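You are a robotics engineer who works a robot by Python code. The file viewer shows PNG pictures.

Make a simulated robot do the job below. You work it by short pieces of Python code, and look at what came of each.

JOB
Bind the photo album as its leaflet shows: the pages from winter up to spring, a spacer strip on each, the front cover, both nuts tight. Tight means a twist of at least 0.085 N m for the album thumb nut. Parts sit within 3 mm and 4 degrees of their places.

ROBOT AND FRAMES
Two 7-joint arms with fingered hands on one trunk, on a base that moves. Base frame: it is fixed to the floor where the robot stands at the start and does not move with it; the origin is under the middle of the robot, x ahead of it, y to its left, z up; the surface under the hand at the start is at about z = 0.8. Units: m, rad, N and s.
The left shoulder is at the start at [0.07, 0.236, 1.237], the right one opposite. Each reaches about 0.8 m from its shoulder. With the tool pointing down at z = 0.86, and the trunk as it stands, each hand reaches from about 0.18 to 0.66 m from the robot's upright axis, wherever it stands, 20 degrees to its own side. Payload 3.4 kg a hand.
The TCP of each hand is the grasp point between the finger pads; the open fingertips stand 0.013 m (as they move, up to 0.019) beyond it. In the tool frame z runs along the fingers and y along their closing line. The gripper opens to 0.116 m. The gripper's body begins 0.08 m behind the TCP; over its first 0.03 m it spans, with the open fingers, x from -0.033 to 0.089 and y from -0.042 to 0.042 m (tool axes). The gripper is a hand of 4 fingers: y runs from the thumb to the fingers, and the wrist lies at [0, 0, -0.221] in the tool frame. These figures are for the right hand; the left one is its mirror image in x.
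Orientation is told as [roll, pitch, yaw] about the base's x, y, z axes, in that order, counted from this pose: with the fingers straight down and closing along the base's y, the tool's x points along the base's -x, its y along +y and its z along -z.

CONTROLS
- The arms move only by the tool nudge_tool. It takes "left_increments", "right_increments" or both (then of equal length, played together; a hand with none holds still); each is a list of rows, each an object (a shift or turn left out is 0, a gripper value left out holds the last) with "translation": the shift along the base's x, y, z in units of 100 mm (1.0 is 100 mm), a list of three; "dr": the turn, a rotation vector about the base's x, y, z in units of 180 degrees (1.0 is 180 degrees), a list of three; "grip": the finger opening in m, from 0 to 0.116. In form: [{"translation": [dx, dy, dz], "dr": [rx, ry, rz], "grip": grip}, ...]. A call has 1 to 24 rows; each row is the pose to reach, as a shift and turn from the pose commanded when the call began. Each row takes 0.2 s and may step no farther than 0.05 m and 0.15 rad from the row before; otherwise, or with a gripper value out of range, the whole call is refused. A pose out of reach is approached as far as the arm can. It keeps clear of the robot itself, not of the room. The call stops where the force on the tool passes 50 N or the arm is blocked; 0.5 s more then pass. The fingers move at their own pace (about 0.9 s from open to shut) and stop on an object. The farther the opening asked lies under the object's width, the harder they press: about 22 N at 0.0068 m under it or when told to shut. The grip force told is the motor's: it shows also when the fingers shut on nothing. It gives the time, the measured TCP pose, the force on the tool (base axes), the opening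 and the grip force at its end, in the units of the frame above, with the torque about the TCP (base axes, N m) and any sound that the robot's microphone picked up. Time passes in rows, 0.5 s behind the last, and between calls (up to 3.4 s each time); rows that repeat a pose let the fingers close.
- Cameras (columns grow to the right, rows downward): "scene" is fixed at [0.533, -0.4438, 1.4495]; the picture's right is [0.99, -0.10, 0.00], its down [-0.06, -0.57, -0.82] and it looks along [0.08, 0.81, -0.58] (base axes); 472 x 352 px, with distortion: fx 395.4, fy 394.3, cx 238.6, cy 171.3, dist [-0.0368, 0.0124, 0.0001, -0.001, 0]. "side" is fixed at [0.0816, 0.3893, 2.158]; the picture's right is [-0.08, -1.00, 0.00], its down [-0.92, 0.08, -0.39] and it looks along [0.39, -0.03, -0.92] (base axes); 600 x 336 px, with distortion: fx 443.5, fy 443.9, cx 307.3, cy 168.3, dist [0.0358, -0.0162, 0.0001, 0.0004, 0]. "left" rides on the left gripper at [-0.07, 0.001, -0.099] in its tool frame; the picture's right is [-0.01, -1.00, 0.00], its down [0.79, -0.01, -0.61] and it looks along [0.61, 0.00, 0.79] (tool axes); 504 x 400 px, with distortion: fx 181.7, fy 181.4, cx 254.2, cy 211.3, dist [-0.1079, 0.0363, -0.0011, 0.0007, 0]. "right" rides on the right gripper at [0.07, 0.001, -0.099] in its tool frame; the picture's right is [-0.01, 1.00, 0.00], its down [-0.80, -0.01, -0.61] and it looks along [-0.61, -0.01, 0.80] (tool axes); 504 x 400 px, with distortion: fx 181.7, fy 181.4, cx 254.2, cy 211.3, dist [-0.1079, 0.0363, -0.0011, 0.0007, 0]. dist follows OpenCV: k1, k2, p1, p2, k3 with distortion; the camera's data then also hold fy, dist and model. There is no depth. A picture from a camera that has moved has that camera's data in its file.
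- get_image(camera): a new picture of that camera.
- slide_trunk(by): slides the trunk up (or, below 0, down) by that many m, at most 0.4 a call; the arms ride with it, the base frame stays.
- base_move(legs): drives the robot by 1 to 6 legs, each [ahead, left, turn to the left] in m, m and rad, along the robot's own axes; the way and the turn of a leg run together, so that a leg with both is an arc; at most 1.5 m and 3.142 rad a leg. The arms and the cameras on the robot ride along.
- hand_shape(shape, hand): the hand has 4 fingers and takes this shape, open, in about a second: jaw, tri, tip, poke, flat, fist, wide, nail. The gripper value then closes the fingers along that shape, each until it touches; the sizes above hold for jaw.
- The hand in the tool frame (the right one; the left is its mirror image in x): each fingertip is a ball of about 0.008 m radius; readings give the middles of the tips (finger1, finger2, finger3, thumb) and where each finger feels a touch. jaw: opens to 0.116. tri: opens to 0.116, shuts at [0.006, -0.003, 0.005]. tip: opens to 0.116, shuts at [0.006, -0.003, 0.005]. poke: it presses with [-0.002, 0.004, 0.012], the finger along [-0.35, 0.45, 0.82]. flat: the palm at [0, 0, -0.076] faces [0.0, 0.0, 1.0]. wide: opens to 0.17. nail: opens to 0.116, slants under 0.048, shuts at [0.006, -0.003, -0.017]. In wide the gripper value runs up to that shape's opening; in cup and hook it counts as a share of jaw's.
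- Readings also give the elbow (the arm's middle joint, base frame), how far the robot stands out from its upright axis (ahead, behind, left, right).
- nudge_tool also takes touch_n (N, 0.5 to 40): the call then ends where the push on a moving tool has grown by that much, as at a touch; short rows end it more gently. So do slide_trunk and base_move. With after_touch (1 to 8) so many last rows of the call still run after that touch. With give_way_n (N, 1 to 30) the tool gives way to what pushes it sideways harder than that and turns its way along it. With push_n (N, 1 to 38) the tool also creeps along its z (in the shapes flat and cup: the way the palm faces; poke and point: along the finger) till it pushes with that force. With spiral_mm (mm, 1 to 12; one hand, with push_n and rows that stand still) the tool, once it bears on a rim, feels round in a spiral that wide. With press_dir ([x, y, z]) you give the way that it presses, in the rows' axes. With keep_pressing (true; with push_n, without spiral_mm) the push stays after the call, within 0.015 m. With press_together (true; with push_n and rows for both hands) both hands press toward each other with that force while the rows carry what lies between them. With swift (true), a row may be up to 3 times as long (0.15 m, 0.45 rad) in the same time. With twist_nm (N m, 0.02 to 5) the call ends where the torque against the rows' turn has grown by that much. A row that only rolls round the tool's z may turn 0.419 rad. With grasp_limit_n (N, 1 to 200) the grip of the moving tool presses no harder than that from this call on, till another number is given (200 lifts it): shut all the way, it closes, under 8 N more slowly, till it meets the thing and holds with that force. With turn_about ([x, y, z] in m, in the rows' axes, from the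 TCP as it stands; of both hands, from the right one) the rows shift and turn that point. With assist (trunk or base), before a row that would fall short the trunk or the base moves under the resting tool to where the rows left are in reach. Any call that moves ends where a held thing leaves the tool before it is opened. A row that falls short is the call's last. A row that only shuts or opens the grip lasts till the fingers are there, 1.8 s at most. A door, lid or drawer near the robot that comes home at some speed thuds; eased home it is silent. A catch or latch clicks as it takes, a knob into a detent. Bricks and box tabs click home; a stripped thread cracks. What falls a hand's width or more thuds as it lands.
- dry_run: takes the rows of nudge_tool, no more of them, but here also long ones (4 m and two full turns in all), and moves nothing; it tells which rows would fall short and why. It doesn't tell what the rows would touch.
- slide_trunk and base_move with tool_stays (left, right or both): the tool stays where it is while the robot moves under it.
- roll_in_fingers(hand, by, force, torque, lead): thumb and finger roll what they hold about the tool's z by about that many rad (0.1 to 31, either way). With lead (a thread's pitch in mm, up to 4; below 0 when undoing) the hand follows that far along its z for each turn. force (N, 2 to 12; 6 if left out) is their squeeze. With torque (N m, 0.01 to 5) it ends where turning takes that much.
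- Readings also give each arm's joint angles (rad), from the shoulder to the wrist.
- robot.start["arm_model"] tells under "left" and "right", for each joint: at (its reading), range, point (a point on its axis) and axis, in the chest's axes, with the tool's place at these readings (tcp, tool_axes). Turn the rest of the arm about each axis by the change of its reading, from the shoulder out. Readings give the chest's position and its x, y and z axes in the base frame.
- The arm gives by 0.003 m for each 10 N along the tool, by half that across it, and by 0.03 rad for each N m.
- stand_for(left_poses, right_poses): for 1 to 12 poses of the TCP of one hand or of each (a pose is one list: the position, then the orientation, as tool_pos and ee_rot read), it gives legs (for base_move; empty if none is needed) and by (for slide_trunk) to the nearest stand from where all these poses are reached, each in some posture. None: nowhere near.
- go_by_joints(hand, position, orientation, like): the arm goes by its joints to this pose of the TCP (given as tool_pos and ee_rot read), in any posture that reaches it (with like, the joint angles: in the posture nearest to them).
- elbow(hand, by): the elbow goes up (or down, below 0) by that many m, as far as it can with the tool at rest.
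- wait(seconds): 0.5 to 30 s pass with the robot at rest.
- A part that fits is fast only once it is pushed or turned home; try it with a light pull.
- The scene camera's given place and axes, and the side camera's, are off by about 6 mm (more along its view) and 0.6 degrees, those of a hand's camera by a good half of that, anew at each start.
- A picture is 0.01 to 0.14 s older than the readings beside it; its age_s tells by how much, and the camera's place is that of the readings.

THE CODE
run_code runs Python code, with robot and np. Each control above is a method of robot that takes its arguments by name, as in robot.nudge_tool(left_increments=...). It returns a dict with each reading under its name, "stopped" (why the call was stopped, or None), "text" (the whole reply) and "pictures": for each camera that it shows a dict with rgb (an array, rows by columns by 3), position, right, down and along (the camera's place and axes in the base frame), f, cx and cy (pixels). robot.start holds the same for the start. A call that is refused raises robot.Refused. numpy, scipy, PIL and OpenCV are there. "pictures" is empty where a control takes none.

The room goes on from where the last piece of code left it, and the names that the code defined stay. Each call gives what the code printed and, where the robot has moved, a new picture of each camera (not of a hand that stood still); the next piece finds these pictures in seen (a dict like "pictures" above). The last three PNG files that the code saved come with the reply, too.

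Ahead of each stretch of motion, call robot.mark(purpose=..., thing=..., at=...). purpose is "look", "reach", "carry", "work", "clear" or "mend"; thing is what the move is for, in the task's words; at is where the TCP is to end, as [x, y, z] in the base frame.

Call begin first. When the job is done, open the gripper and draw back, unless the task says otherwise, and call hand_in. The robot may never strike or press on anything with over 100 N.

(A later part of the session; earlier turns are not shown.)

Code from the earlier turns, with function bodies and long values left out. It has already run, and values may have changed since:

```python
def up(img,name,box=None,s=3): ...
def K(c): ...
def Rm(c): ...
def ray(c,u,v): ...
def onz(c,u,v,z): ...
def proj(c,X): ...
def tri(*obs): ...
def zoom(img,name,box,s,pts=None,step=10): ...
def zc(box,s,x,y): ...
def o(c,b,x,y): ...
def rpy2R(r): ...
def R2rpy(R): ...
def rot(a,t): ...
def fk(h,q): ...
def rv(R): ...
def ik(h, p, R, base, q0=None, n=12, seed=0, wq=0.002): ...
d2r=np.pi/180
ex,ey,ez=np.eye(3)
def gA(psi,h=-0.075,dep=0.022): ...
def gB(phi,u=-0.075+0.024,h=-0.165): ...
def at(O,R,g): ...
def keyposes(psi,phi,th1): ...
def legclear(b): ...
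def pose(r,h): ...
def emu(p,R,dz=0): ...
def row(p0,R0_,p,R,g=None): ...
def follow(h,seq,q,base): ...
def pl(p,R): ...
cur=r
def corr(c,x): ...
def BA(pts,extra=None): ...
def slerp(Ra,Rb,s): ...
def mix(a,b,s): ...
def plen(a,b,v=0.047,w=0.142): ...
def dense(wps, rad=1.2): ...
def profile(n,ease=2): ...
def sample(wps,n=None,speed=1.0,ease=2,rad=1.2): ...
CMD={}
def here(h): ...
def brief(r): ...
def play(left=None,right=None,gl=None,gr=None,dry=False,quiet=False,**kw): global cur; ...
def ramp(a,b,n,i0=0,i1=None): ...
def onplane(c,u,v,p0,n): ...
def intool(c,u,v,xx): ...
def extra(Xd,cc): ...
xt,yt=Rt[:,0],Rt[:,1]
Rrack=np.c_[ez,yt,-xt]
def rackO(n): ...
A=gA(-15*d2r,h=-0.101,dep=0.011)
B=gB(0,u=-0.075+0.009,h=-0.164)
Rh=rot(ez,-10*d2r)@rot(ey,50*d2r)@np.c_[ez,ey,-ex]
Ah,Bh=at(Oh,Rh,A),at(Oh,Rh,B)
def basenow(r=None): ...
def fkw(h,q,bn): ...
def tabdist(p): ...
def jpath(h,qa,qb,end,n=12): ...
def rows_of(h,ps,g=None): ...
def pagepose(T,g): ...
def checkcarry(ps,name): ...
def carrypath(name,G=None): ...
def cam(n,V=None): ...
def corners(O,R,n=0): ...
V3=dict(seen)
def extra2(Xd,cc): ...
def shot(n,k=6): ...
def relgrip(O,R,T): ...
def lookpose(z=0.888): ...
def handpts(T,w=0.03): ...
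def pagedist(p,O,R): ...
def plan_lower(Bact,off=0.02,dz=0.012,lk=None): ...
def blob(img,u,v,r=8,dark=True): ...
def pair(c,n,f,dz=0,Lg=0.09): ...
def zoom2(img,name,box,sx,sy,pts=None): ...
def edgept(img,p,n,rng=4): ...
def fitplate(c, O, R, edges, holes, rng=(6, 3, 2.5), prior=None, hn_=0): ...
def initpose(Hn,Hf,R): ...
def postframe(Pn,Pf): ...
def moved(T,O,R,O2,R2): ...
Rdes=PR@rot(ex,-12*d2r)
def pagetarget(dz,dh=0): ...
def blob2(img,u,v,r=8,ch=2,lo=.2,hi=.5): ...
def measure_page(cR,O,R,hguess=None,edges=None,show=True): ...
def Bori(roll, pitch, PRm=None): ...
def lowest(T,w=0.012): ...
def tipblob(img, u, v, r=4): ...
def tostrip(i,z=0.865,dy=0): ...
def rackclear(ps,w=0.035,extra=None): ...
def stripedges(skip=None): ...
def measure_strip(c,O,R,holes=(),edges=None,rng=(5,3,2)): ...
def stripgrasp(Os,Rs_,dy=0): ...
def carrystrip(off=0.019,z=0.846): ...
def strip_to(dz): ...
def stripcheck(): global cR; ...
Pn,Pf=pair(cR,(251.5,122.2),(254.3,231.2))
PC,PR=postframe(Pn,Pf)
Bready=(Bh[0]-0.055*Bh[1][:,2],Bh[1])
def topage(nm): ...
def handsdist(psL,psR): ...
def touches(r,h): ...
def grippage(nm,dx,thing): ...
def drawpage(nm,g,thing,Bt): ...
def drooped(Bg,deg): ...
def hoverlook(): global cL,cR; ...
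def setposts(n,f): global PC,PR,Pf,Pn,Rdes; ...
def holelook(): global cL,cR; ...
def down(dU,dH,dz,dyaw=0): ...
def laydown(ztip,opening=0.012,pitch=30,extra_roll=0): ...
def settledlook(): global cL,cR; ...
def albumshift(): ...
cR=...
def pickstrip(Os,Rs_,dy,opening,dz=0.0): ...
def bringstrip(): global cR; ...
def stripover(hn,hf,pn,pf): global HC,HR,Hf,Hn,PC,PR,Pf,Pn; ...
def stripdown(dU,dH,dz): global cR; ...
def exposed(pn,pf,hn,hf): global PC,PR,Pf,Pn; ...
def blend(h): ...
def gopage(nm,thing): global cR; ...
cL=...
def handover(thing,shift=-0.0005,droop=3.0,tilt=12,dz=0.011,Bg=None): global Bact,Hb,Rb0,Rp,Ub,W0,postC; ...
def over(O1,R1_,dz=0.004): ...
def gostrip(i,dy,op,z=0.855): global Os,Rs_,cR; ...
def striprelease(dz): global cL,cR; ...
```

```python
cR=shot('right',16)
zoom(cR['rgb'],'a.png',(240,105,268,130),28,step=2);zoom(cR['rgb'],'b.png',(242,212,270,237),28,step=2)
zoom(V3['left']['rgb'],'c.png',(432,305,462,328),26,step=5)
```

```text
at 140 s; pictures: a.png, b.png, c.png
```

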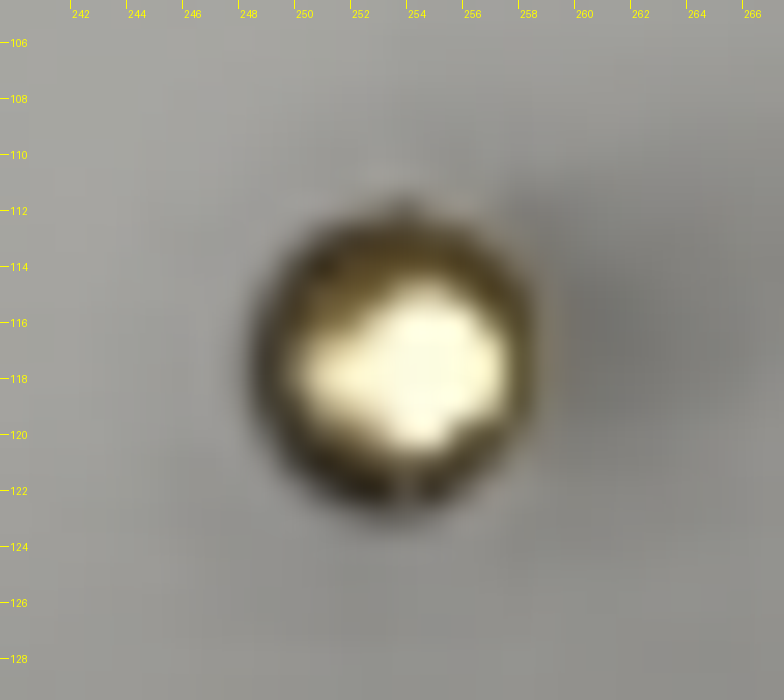

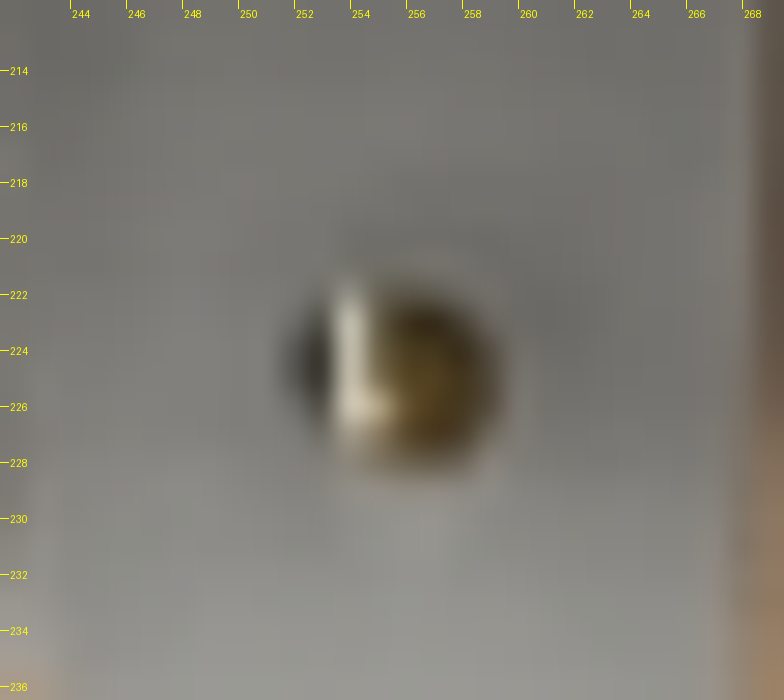

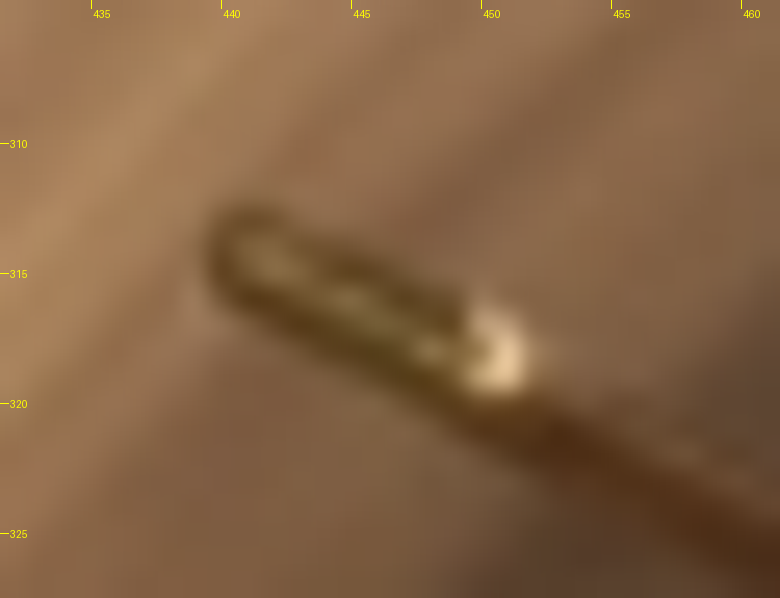

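```python
a=here('right');p1=(np.r_[a[0][:2],0.8445],a[1]);p2=(p1[0]+0.0012*PR[:,1]-0.0025*ez,a[1]);p3=(np.r_[p2[0][:2],0.8305],a[1])
robot.mark(purpose="work",thing="spacer strip",at=p3[0].tolist())
r=play(right=[mix(a,p1,.5),p1,p2]+[mix(p2,p3,s) for s in (.25,.5,.75,1)],gr=0.003,touch_n=6)
cR=shot('right',8);cL=shot('left',8)
zoom(cR['rgb'],'a.png',(195,55,305,275),5);zoom(cL['rgb'],'b.png',(195,215,285,300),12)
```

```text
t 142.1 stopped: stopped in row 6 (right hand): the held thing left the tool; the commanded pose is now the measured one
  left [0.3927, 0.5411, 0.845] [1.042, -0.164, -1.733] F [-0.2, 0.2, -0.1] T [0.0, -0.02, 0.02] w 0.0182 gf 0.0 q [-0.857, -0.019, -0.648, 2.061, -0.384, -0.302, 0.058]
  right [0.5271, 0.6695, 0.8372] [0.002, -0.003, -0.231] F [-0.7, 0.3, 0.9] T [0.01, -0.01, -0.02] w 0.0022 gf 0.0 q [1.084, 0.183, -1.529, 1.363, 1.103, -1.428, 0.215]
  | right joints allow a turn about the tool's z of: [3.316, -3.142]
  | stopped in row 6 (right hand): the held thing left the tool; the commanded pose is now the measured one
at 142 s; pictures: scene, right, side, a.png, b.png
```

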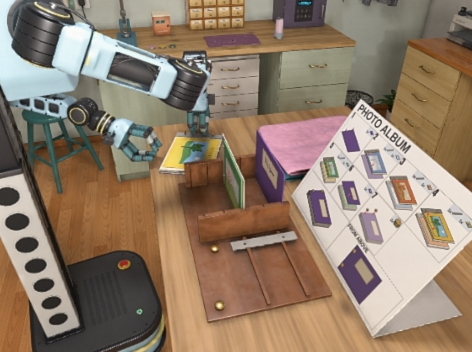

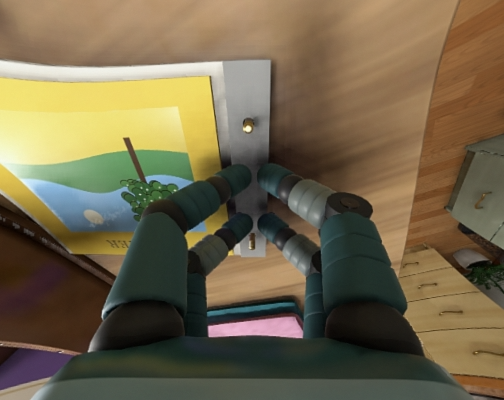

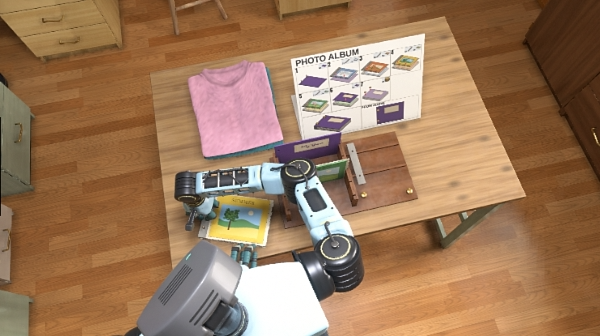

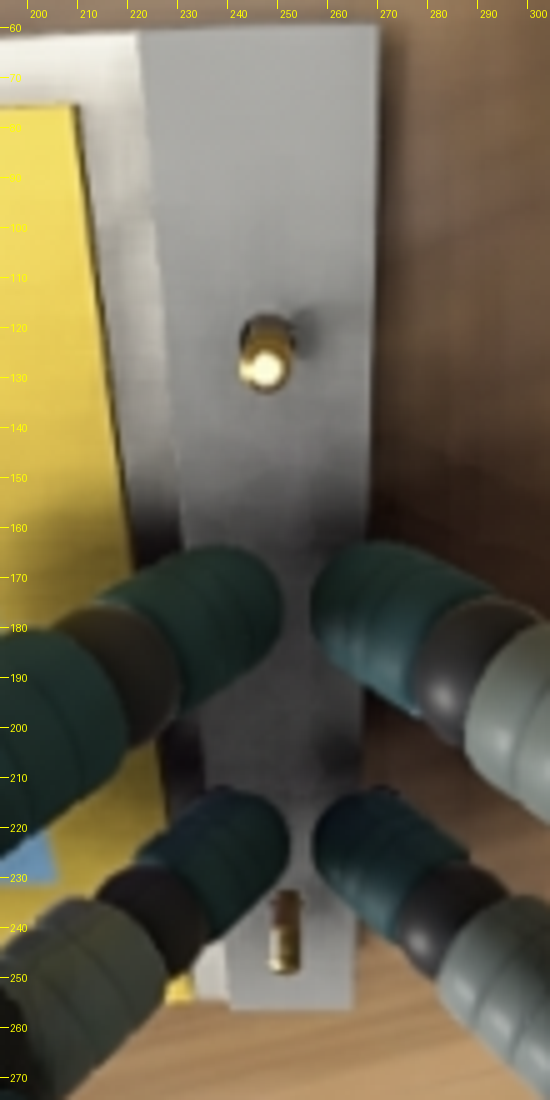

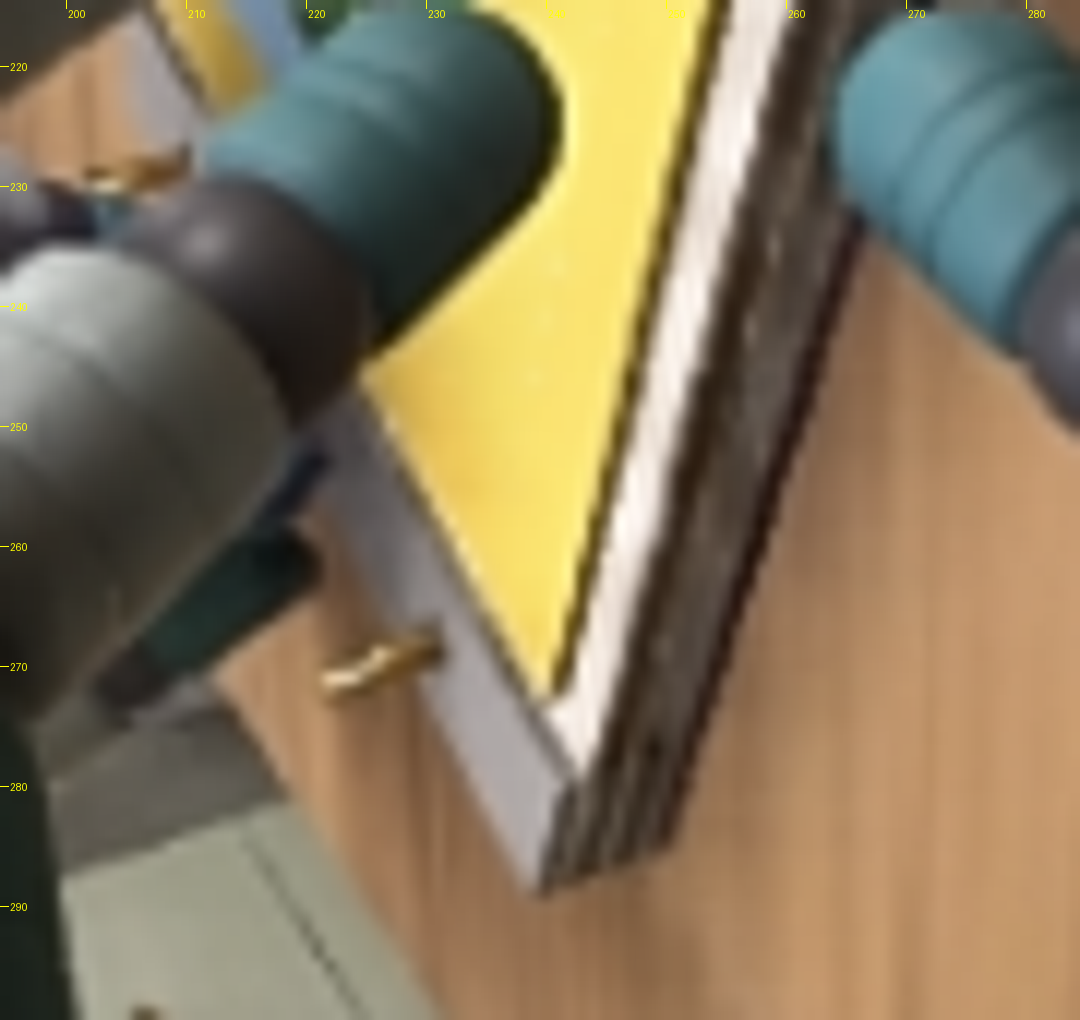

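```python
exposed((247.6,128.3),(251.6,248.2),(248.2,123.0),(252.1,235.0));Pn[2]=Pf[2]=PC[2]=0.833
CMD['right']=(np.array([0.5275,0.6697,0.8372]),pose(cur,'right')[1])
def topage(nm):
    G=at(rackO(nm),Rrack,A);pre=(G[0]+0.042*ez,G[1]);a=here('right')
    return sample([a,(a[0]+0.04*ez,a[1],0.5),(np.array([0.5*(a[0][0]+pre[0][0])-0.01,0.57,1.01]),slerp(a[1],pre[1],0.5),1.5),(pre[0]+0.02*ez+0.03*yt,pre[1],0.6),pre]),G
psR,G=topage('green')
a=here('left');psL=sample([a,(a[0]+np.array([-0.012,0,0.05]),slerp(a[1],Bready[1],0.2)),Bready],speed=0.8)
play(left=psL+[Bh,at(PC,PR@rot(ex,-12*d2r),drooped(B,3))],dry=True)
```

```text
[0.4807 0.6762 0.8336] [0.5684 0.6557 0.8336] post free length 0.0153
album centre shift mm [-21.3 -14.1] turn -5.0
15 rows: every row is in reach
at 142 s; pictures: scene, side
```

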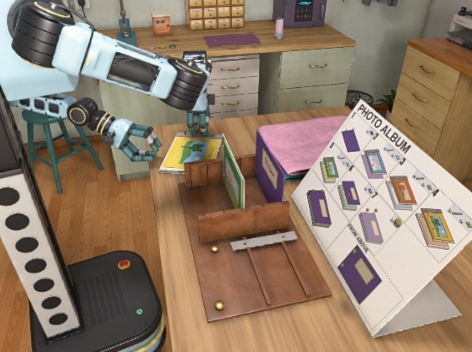

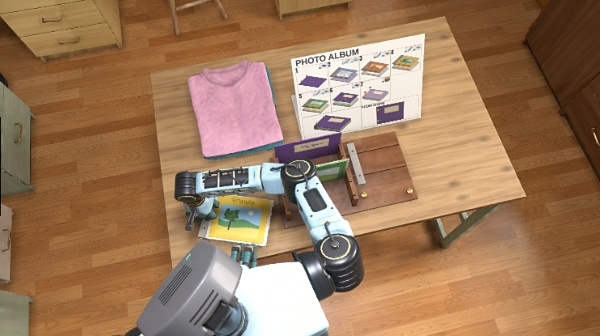

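```python
def gopage(nm,thing):
    global cR
    psR,G=topage(nm)
    a=here('left');psL=sample([a,(a[0]+np.array([-0.012,0,0.05]),slerp(a[1],Bready[1],0.2)),Bready],speed=0.8)
    print(len(psR),len(psL),rackclear(psR),handsdist(psL,psR),min(lowest(p,0.02) for p in psL))
    if play(left=psL,right=psR,dry=True) and rackclear(psR)>0.012 and handsdist(psL,psR)>0.06:
        robot.mark(purpose="reach",thing=thing,at=G[0].tolist())
        r=play(left=psL,right=psR,gl=0.021,gr=[None]*3+[0.015]*(len(psR)-3))
        cR=shot('right',6);zoom(cR['rgb'],'a.png',(200,0,310,300),4)
gopage('green','spring page')
```

```text
13 13 0.01608428627799586 0.11543097296293976 0.8191174084985606
13 rows: every row is in reach
  err left [0.2 0.4 1.2] [ 0.0039 -0.0008  0.0043]
  err right [-1.5 -0.6  0.2] [-0.0043  0.0033  0.0073]
t 146.0 stopped: None
  left [0.3804, 0.555, 0.9634] [2.269, 0.004, -1.741] F [-0.1, 0.9, 0.1] T [-0.03, -0.05, 0.0] w 0.0223 gf 0.0 q [-0.609, -0.108, -0.518, 1.457, -0.351, 1.276, -0.105]
  right [0.5994, 0.3129, 0.9912] [-0.004, 0.258, -1.417] F [-0.1, -0.4, 0.5] T [0.0, 0.0, 0.03] w 0.0143 gf 0.1 q [0.855, 1.574, -0.976, 2.032, 1.728, -1.309, 0.62]
  | left joints allow a turn about the tool's z of: [0.0, -3.84]
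  | right joints allow a turn about the tool's z of: [2.269, -3.491]
at 146 s; pictures: scene, right, left, side, a.png
```

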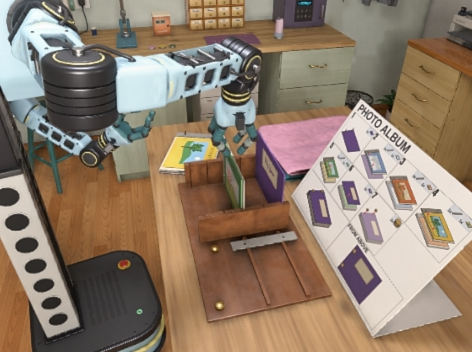

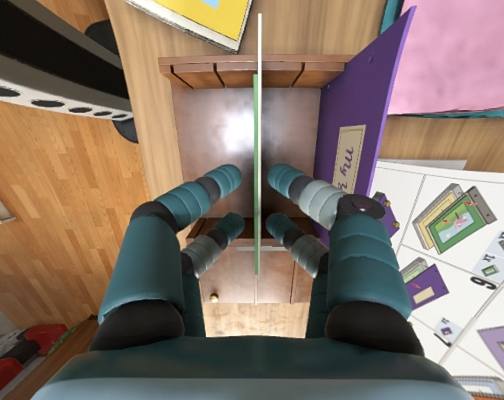

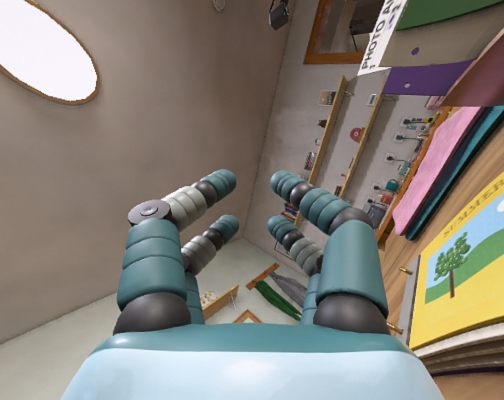

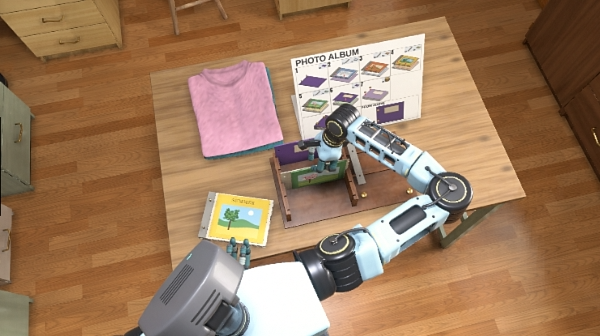

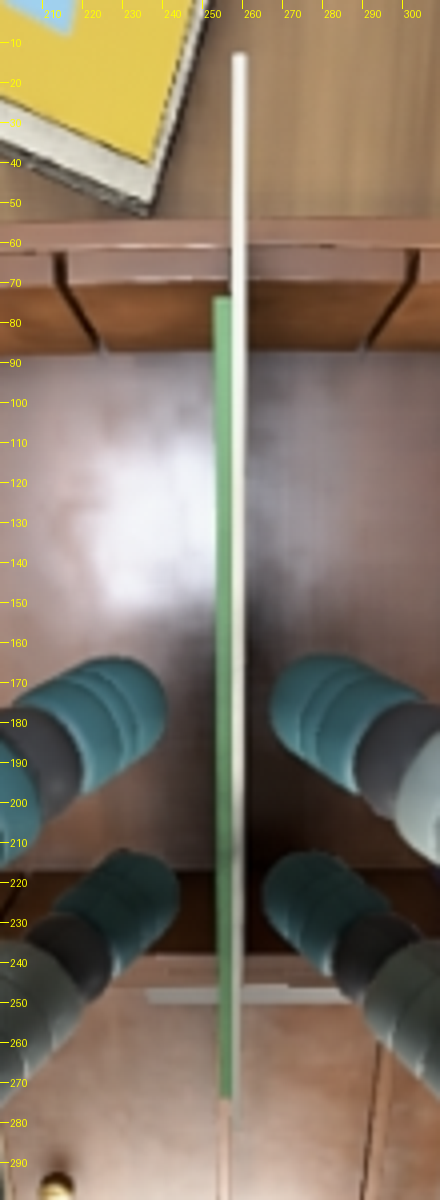

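```python
print(cur['left_elbow'])
g,r=grippage('green',0.002,'spring page')
if r['right_gripper_force']>18 and touches(r,'right')==4:
    r=drawpage('green',g,'spring page',(Bh[0]-0.0005*Rh[:,2],Bh[1]))
    cL=shot('left',6);zoom2(cL['rgb'],'a.png',(225,100,280,330),16,4)
```

```text
[-0.0125, 0.6657, 1.0083]
grasp shift [2.  0.3 0. ]
  err right [-2.1  1.7 -0.3] [-0.0043  0.0033  0.0073]
t 148.8 stopped: None
  left [0.3805, 0.555, 0.9634] [2.269, 0.004, -1.741] F [0.1, -1.3, 0.0] T [0.02, 0.02, 0.01] w 0.0223 gf 0.1 q [-0.609, -0.108, -0.518, 1.457, -0.351, 1.276, -0.105]
  right [0.6008, 0.3155, 0.9487] [-0.004, 0.258, -1.417] F [0.2, 0.5, -0.1] T [-0.03, -0.02, -0.03] w 0.0002 gf 21.6 q [0.789, 1.532, -1.026, 1.993, 1.66, -1.215, 0.606]
  | left_mean force: [-0.05, 0.05, -0.16]
  | right_mean force: [0.09, 0.07, 0.11]
  | right_touch: [[0.0191, 0.0034, 0.0053], [-0.0189, 0.0031, 0.0045], [-0.0192, -0.0018, 0.0039], [0.0174, -0.0011, 0.0039]]
  | right joints allow a turn about the tool's z of: [2.269, -3.491]
[[0.0191, 0.0034, 0.0053], [-0.0189, 0.0031, 0.0045], [-0.0192, -0.0018, 0.0039], [0.0174, -0.0011, 0.0039]]
21 rows: every row is in reach
  err left [-0.4 -2.3 -0.7] [ 0.002  -0.0004  0.0043]
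  err right [-0.2  1.   1. ] [-0.0021  0.0033  0.0042]
t 153.7 stopped: None
  left [0.4216, 0.5449, 0.9965] [2.269, 0.002, -1.741] F [0.4, 0.3, 0.1] T [-0.01, 0.01, 0.0] w 0.0223 gf 0.0 q [-0.539, -0.108, -0.599, 1.546, -0.295, 1.108, -0.143]
  right [0.5305, 0.593, 1.0821] [-0.892, 0.164, -1.944] F [-0.8, -0.2, -0.6] T [0.0, -0.06, 0.01] w 0.0002 gf 21.9 q [1.145, 0.593, -1.019, 1.461, 2.093, -1.717, 1.557]
  | right_touch: [[0.0189, 0.0037, 0.0043], [-0.0191, 0.0034, 0.0038], [-0.0189, -0.0024, 0.0047], [0.0174, -0.0026, 0.004]]
  | left joints allow a turn about the tool's z of: [0.0, -3.84]
  | right joints allow a turn about the tool's z of: [1.571, -4.538]
at 154 s; pictures: scene, right, left, side, a.png
```

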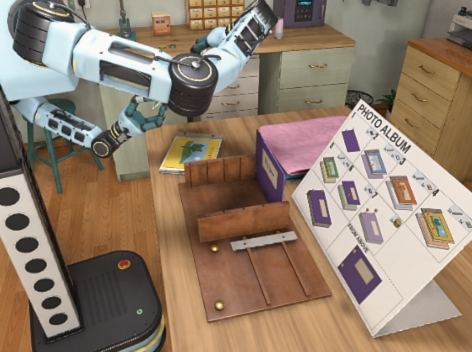

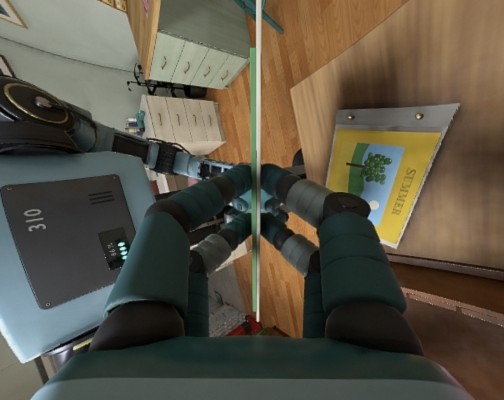

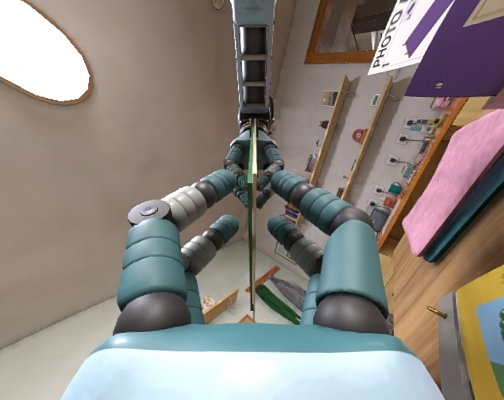

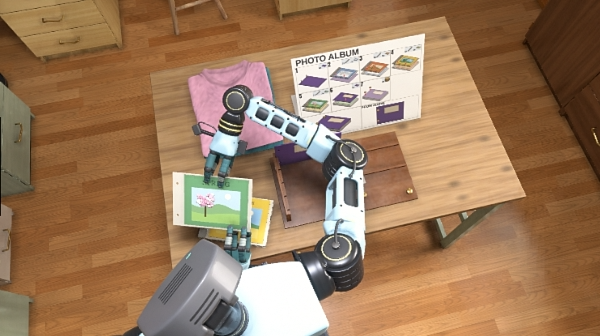

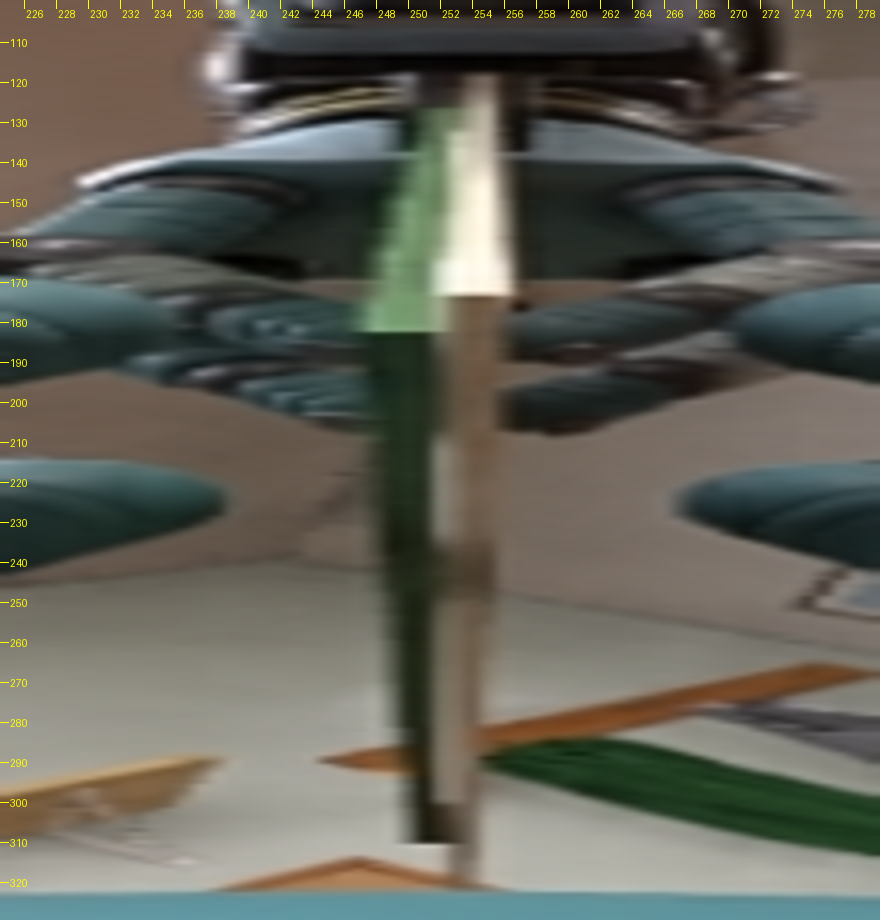

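```python
plan_lower.__defaults__=(0.019,0.012,None)
if handover('spring page',shift=0.0008,droop=3.5,dz=0.012): hoverlook()
```

```text
err left [ 0.1 -1.6  1.9] [ 0.002  -0.0004  0.0063]
t 155.8 stopped: None
  left [0.4216, 0.5457, 0.9997] [2.269, 0.002, -1.739] F [0.5, 0.8, -0.1] T [-0.07, -0.03, 0.09] w 0.0014 gf 20.9 q [-0.543, -0.11, -0.6, 1.552, -0.295, 1.105, -0.145]
  right [0.5304, 0.5927, 1.082] [-0.892, 0.164, -1.944] F [-0.9, -0.1, -1.7] T [0.03, -0.01, -0.05] w 0.0003 gf 21.9 q [1.145, 0.593, -1.019, 1.463, 2.093, -1.716, 1.557]
  | left_mean force: [-0.29, 0.19, -0.05]
  | left_touch: [[-0.019, 0.0033, 0.0043], [0.0188, 0.0028, 0.0056], [0.019, -0.0016, 0.0047], [-0.0178, -0.0018, 0.0048]]
  | right_mean force: [0.18, -0.07, -0.89]
  | right_touch: [[0.0189, 0.0032, 0.0049], [-0.019, 0.003, 0.0034], [-0.0192, -0.0026, 0.0041], [0.0183, -0.0025, 0.0041]]
  | left joints allow a turn about the tool's z of: [0.0, -3.84]
[[-0.0196, 0.0078, 0.0038], [0.0185, 0.0088, 0.0049], [0.0189, -0.007, 0.004], [-0.0172, -0.0076, 0.0031]]
16 0.021
16 rows: every row is in reach
  err left [-1.6  0.1  0. ] [-0.0018 -0.0007  0.    ]
  err right [-0.7  0.3  1.9] [-0.0019  0.0005  0.0018]
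t 160.5 stopped: None
  left [0.4179, 0.5062, 0.8788] [1.633, -0.211, -1.8] F [0.7, 0.3, 0.7] T [0.02, 0.05, 0.05] w 0.0017 gf 22.2 q [-0.71, -0.098, -0.632, 1.627, -0.244, 0.536, -0.035]
  right [0.508, 0.5981, 0.8919] [0.0, -0.002, -1.798] F [0.1, 0.9, -0.3] T [-0.01, 0.01, -0.01] w 0.0305 gf 0.1 q [1.168, 0.473, -1.532, 1.801, 1.189, -1.511, 1.909]
  | left_touch: [[-0.0189, 0.0033, 0.0047], [0.0188, 0.0026, 0.0035], [0.0196, -0.0028, 0.0055], [-0.0178, -0.0016, 0.0048]]
  | left joints allow a turn about the tool's z of: [0.0, -3.84]
  | right joints allow a turn about the tool's z of: [1.571, -4.887]
at 161 s; pictures: scene, right, left, side, a.png, b.png, c.png
```

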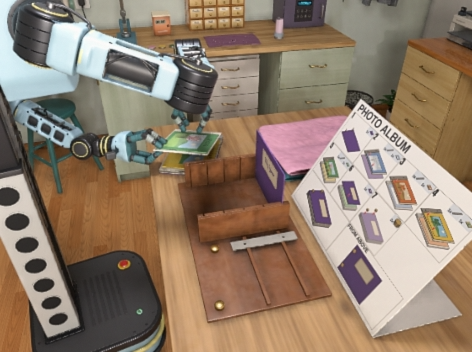

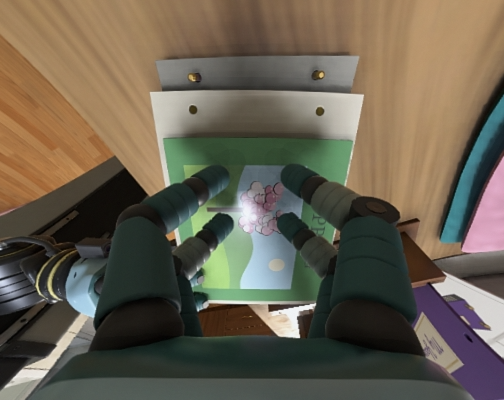

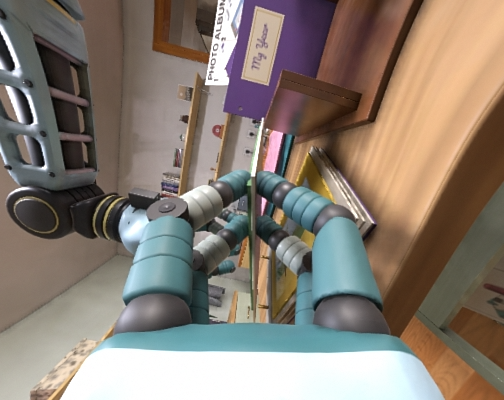

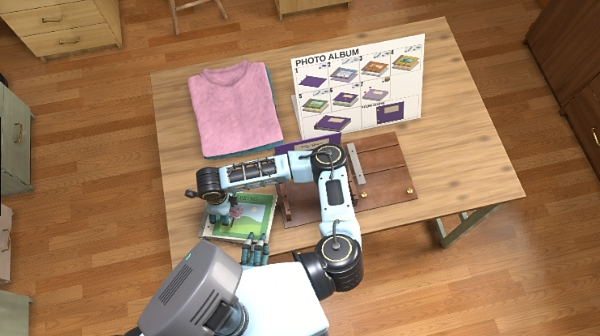

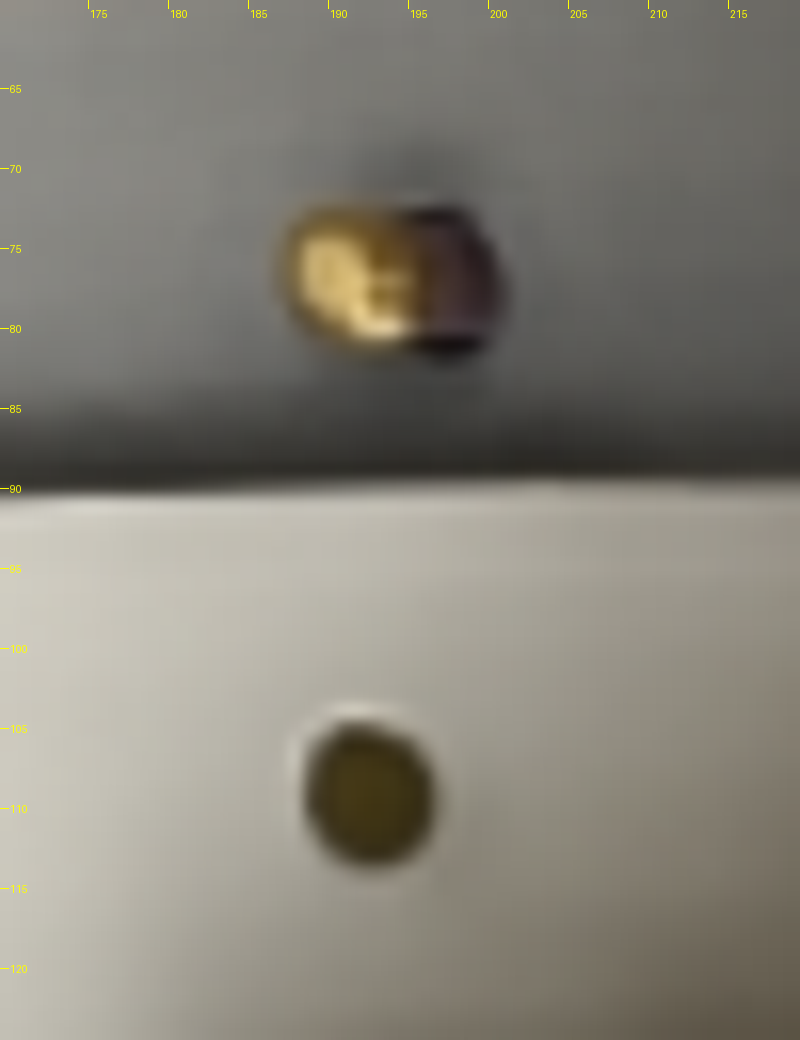

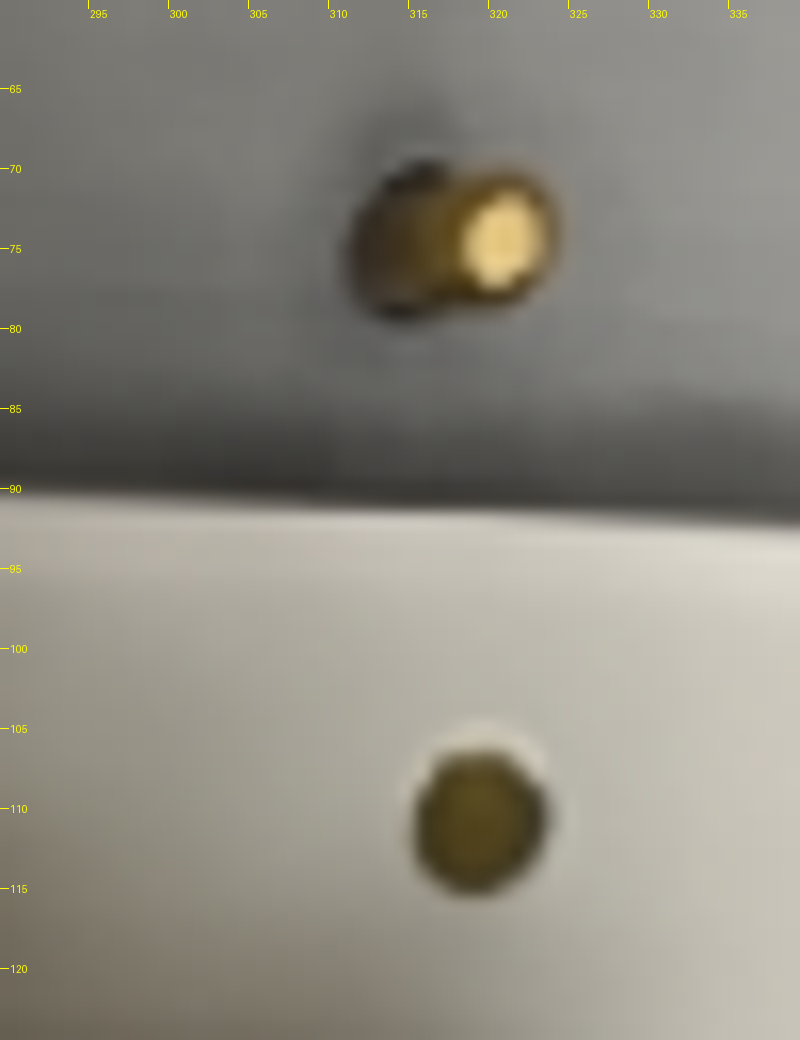

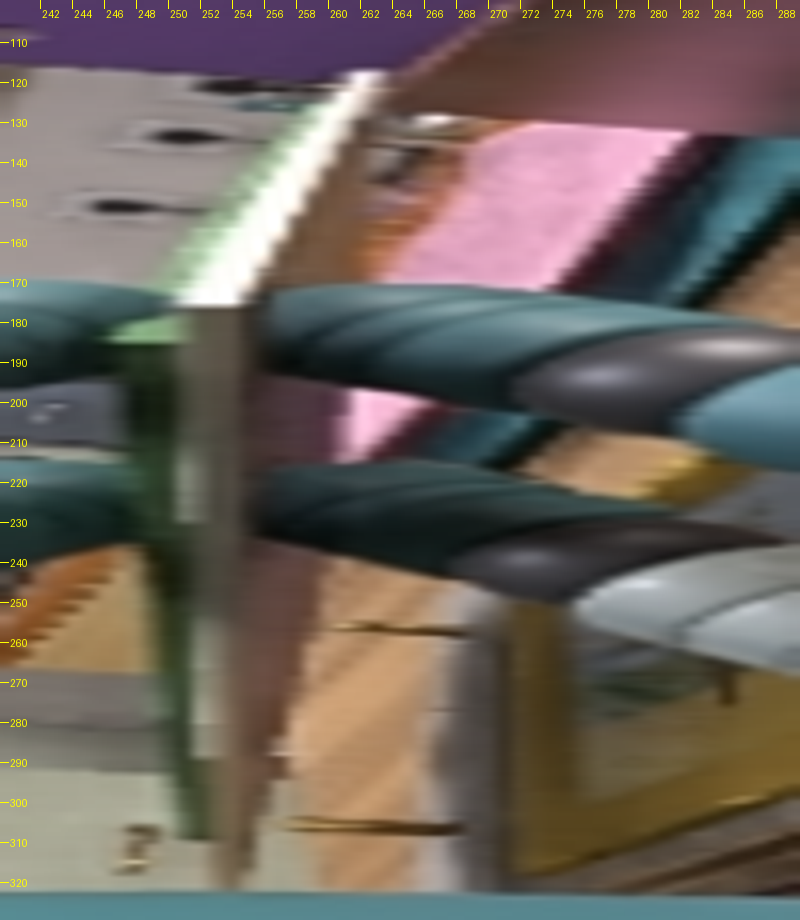

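```python
setposts((190.1,76.6),(321.1,74.4))
O1,R1_,E=measure_page(cR,PC,Rdes,hguess=[(192.6,109.2),(319.4,111)])
r=over(O1,R1_);holelook()
```

```text
posts [0.48   0.6779 0.8339] [0.5678 0.658  0.8339] -12.77
holes px (192.65, 109.27, 8.97) (319.45, 111.04, 8.89) euler [-13.02   0.11 -14.28] rms 1.28 38
near-post [  0.39 -19.72   8.2 ] far-post [  0.36 -22.09   8.03]
TCP z at the end 0.8717
  err left [ 0.3 -0.   0.7] [-0.0047 -0.0009  0.0032]
t 162.1 stopped: None
  left [0.4276, 0.5234, 0.8724] [1.636, -0.196, -1.771] F [-1.1, 0.6, -0.5] T [-0.05, 0.05, -0.02] w 0.0017 gf 21.8 q [-0.661, -0.061, -0.634, 1.611, -0.124, 0.543, -0.112]
  right [0.508, 0.5981, 0.892] [-0.001, -0.002, -1.798] F [-0.2, -0.1, 0.5] T [0.0, 0.0, -0.01] w 0.0305 gf 0.1 q [1.168, 0.473, -1.532, 1.801, 1.189, -1.511, 1.911]
  | left_touch: [[-0.019, 0.0029, 0.0044], [0.0197, 0.0032, 0.0032], [0.0197, -0.0023, 0.0045], [-0.0181, -0.0019, 0.003]]
  | left joints allow a turn about the tool's z of: [0.349, -3.84]
at 162 s; pictures: scene, left, side, a.png, b.png, c.png
```

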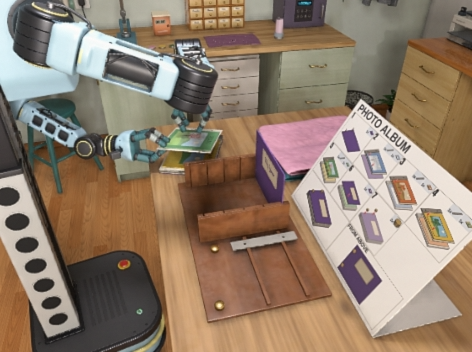

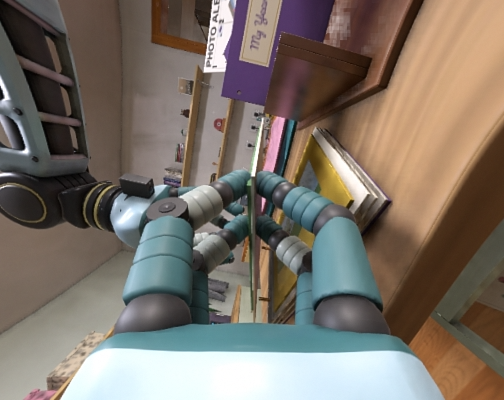

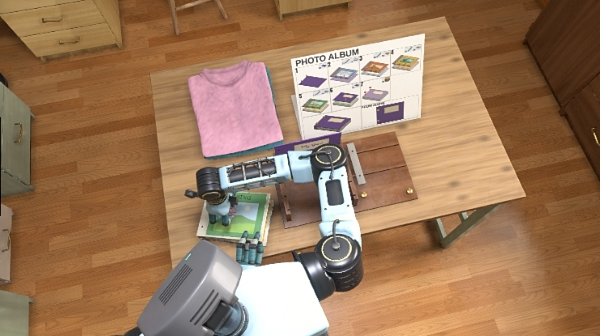

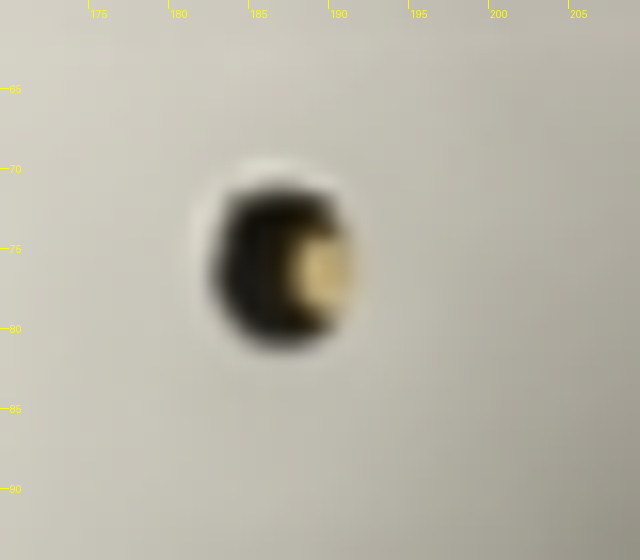

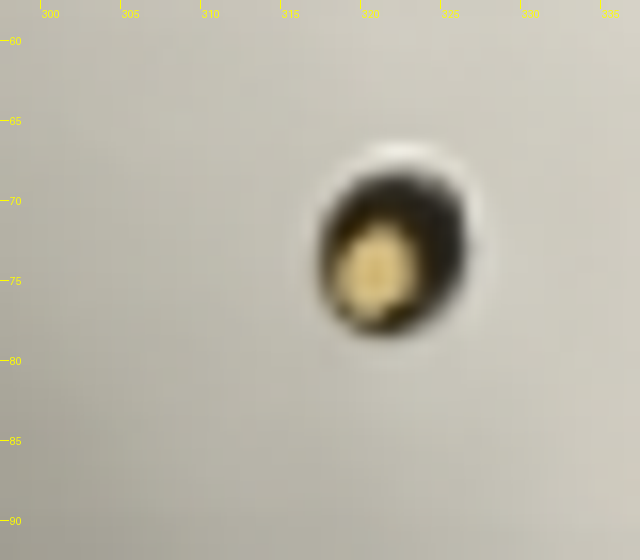

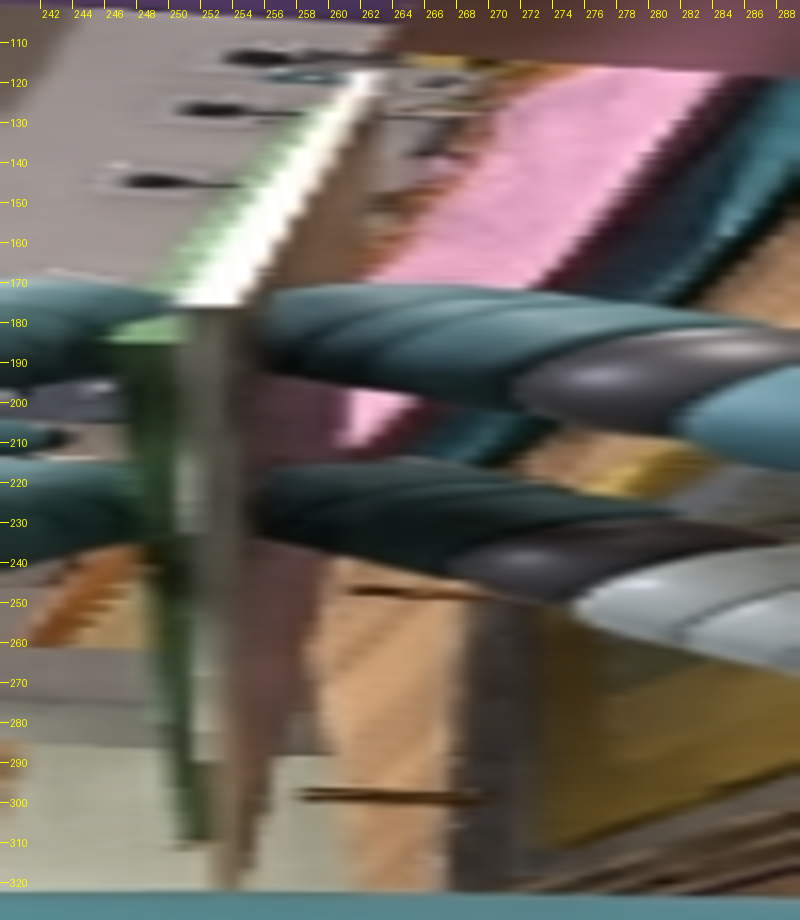

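```python
O2,R2_,E=measure_page(cR,*pagetarget(0.005),hguess=[(187.1,76.2),(322.0,73.3)])
r=down(0.0006,-0.0007,0.0118,dyaw=-0.004);holelook()
```

```text
holes px (186.9, 76.24, 9.22) (322.11, 73.27, 9.62) euler [-12.09  -0.23 -12.56] rms 0.38 38
near-post [-0.88  0.27  4.4 ] far-post [-0.88  0.6   4.75]
  err left [-1.6 -0.4  2.5] [-0.0025 -0.0003 -0.003 ]
t 163.5 stopped: None
  left [0.4256, 0.5226, 0.8624] [1.635, -0.194, -1.781] F [0.5, 1.0, -0.4] T [0.0, 0.03, 0.01] w 0.0017 gf 21.7 q [-0.637, -0.061, -0.63, 1.564, -0.12, 0.567, -0.103]
  right [0.5079, 0.5982, 0.892] [-0.001, -0.002, -1.798] F [-0.7, -0.4, -0.3] T [0.01, -0.01, -0.01] w 0.0305 gf 0.1 q [1.168, 0.473, -1.532, 1.801, 1.189, -1.511, 1.909]
  | left_touch: [[-0.019, 0.0034, 0.0048], [0.0187, 0.003, 0.0043], [0.0192, -0.002, 0.0052], [-0.0175, -0.0017, 0.005]]
  | left joints allow a turn about the tool's z of: [0.349, -3.84]
at 164 s; pictures: scene, left, side, a.png, b.png, c.png
```

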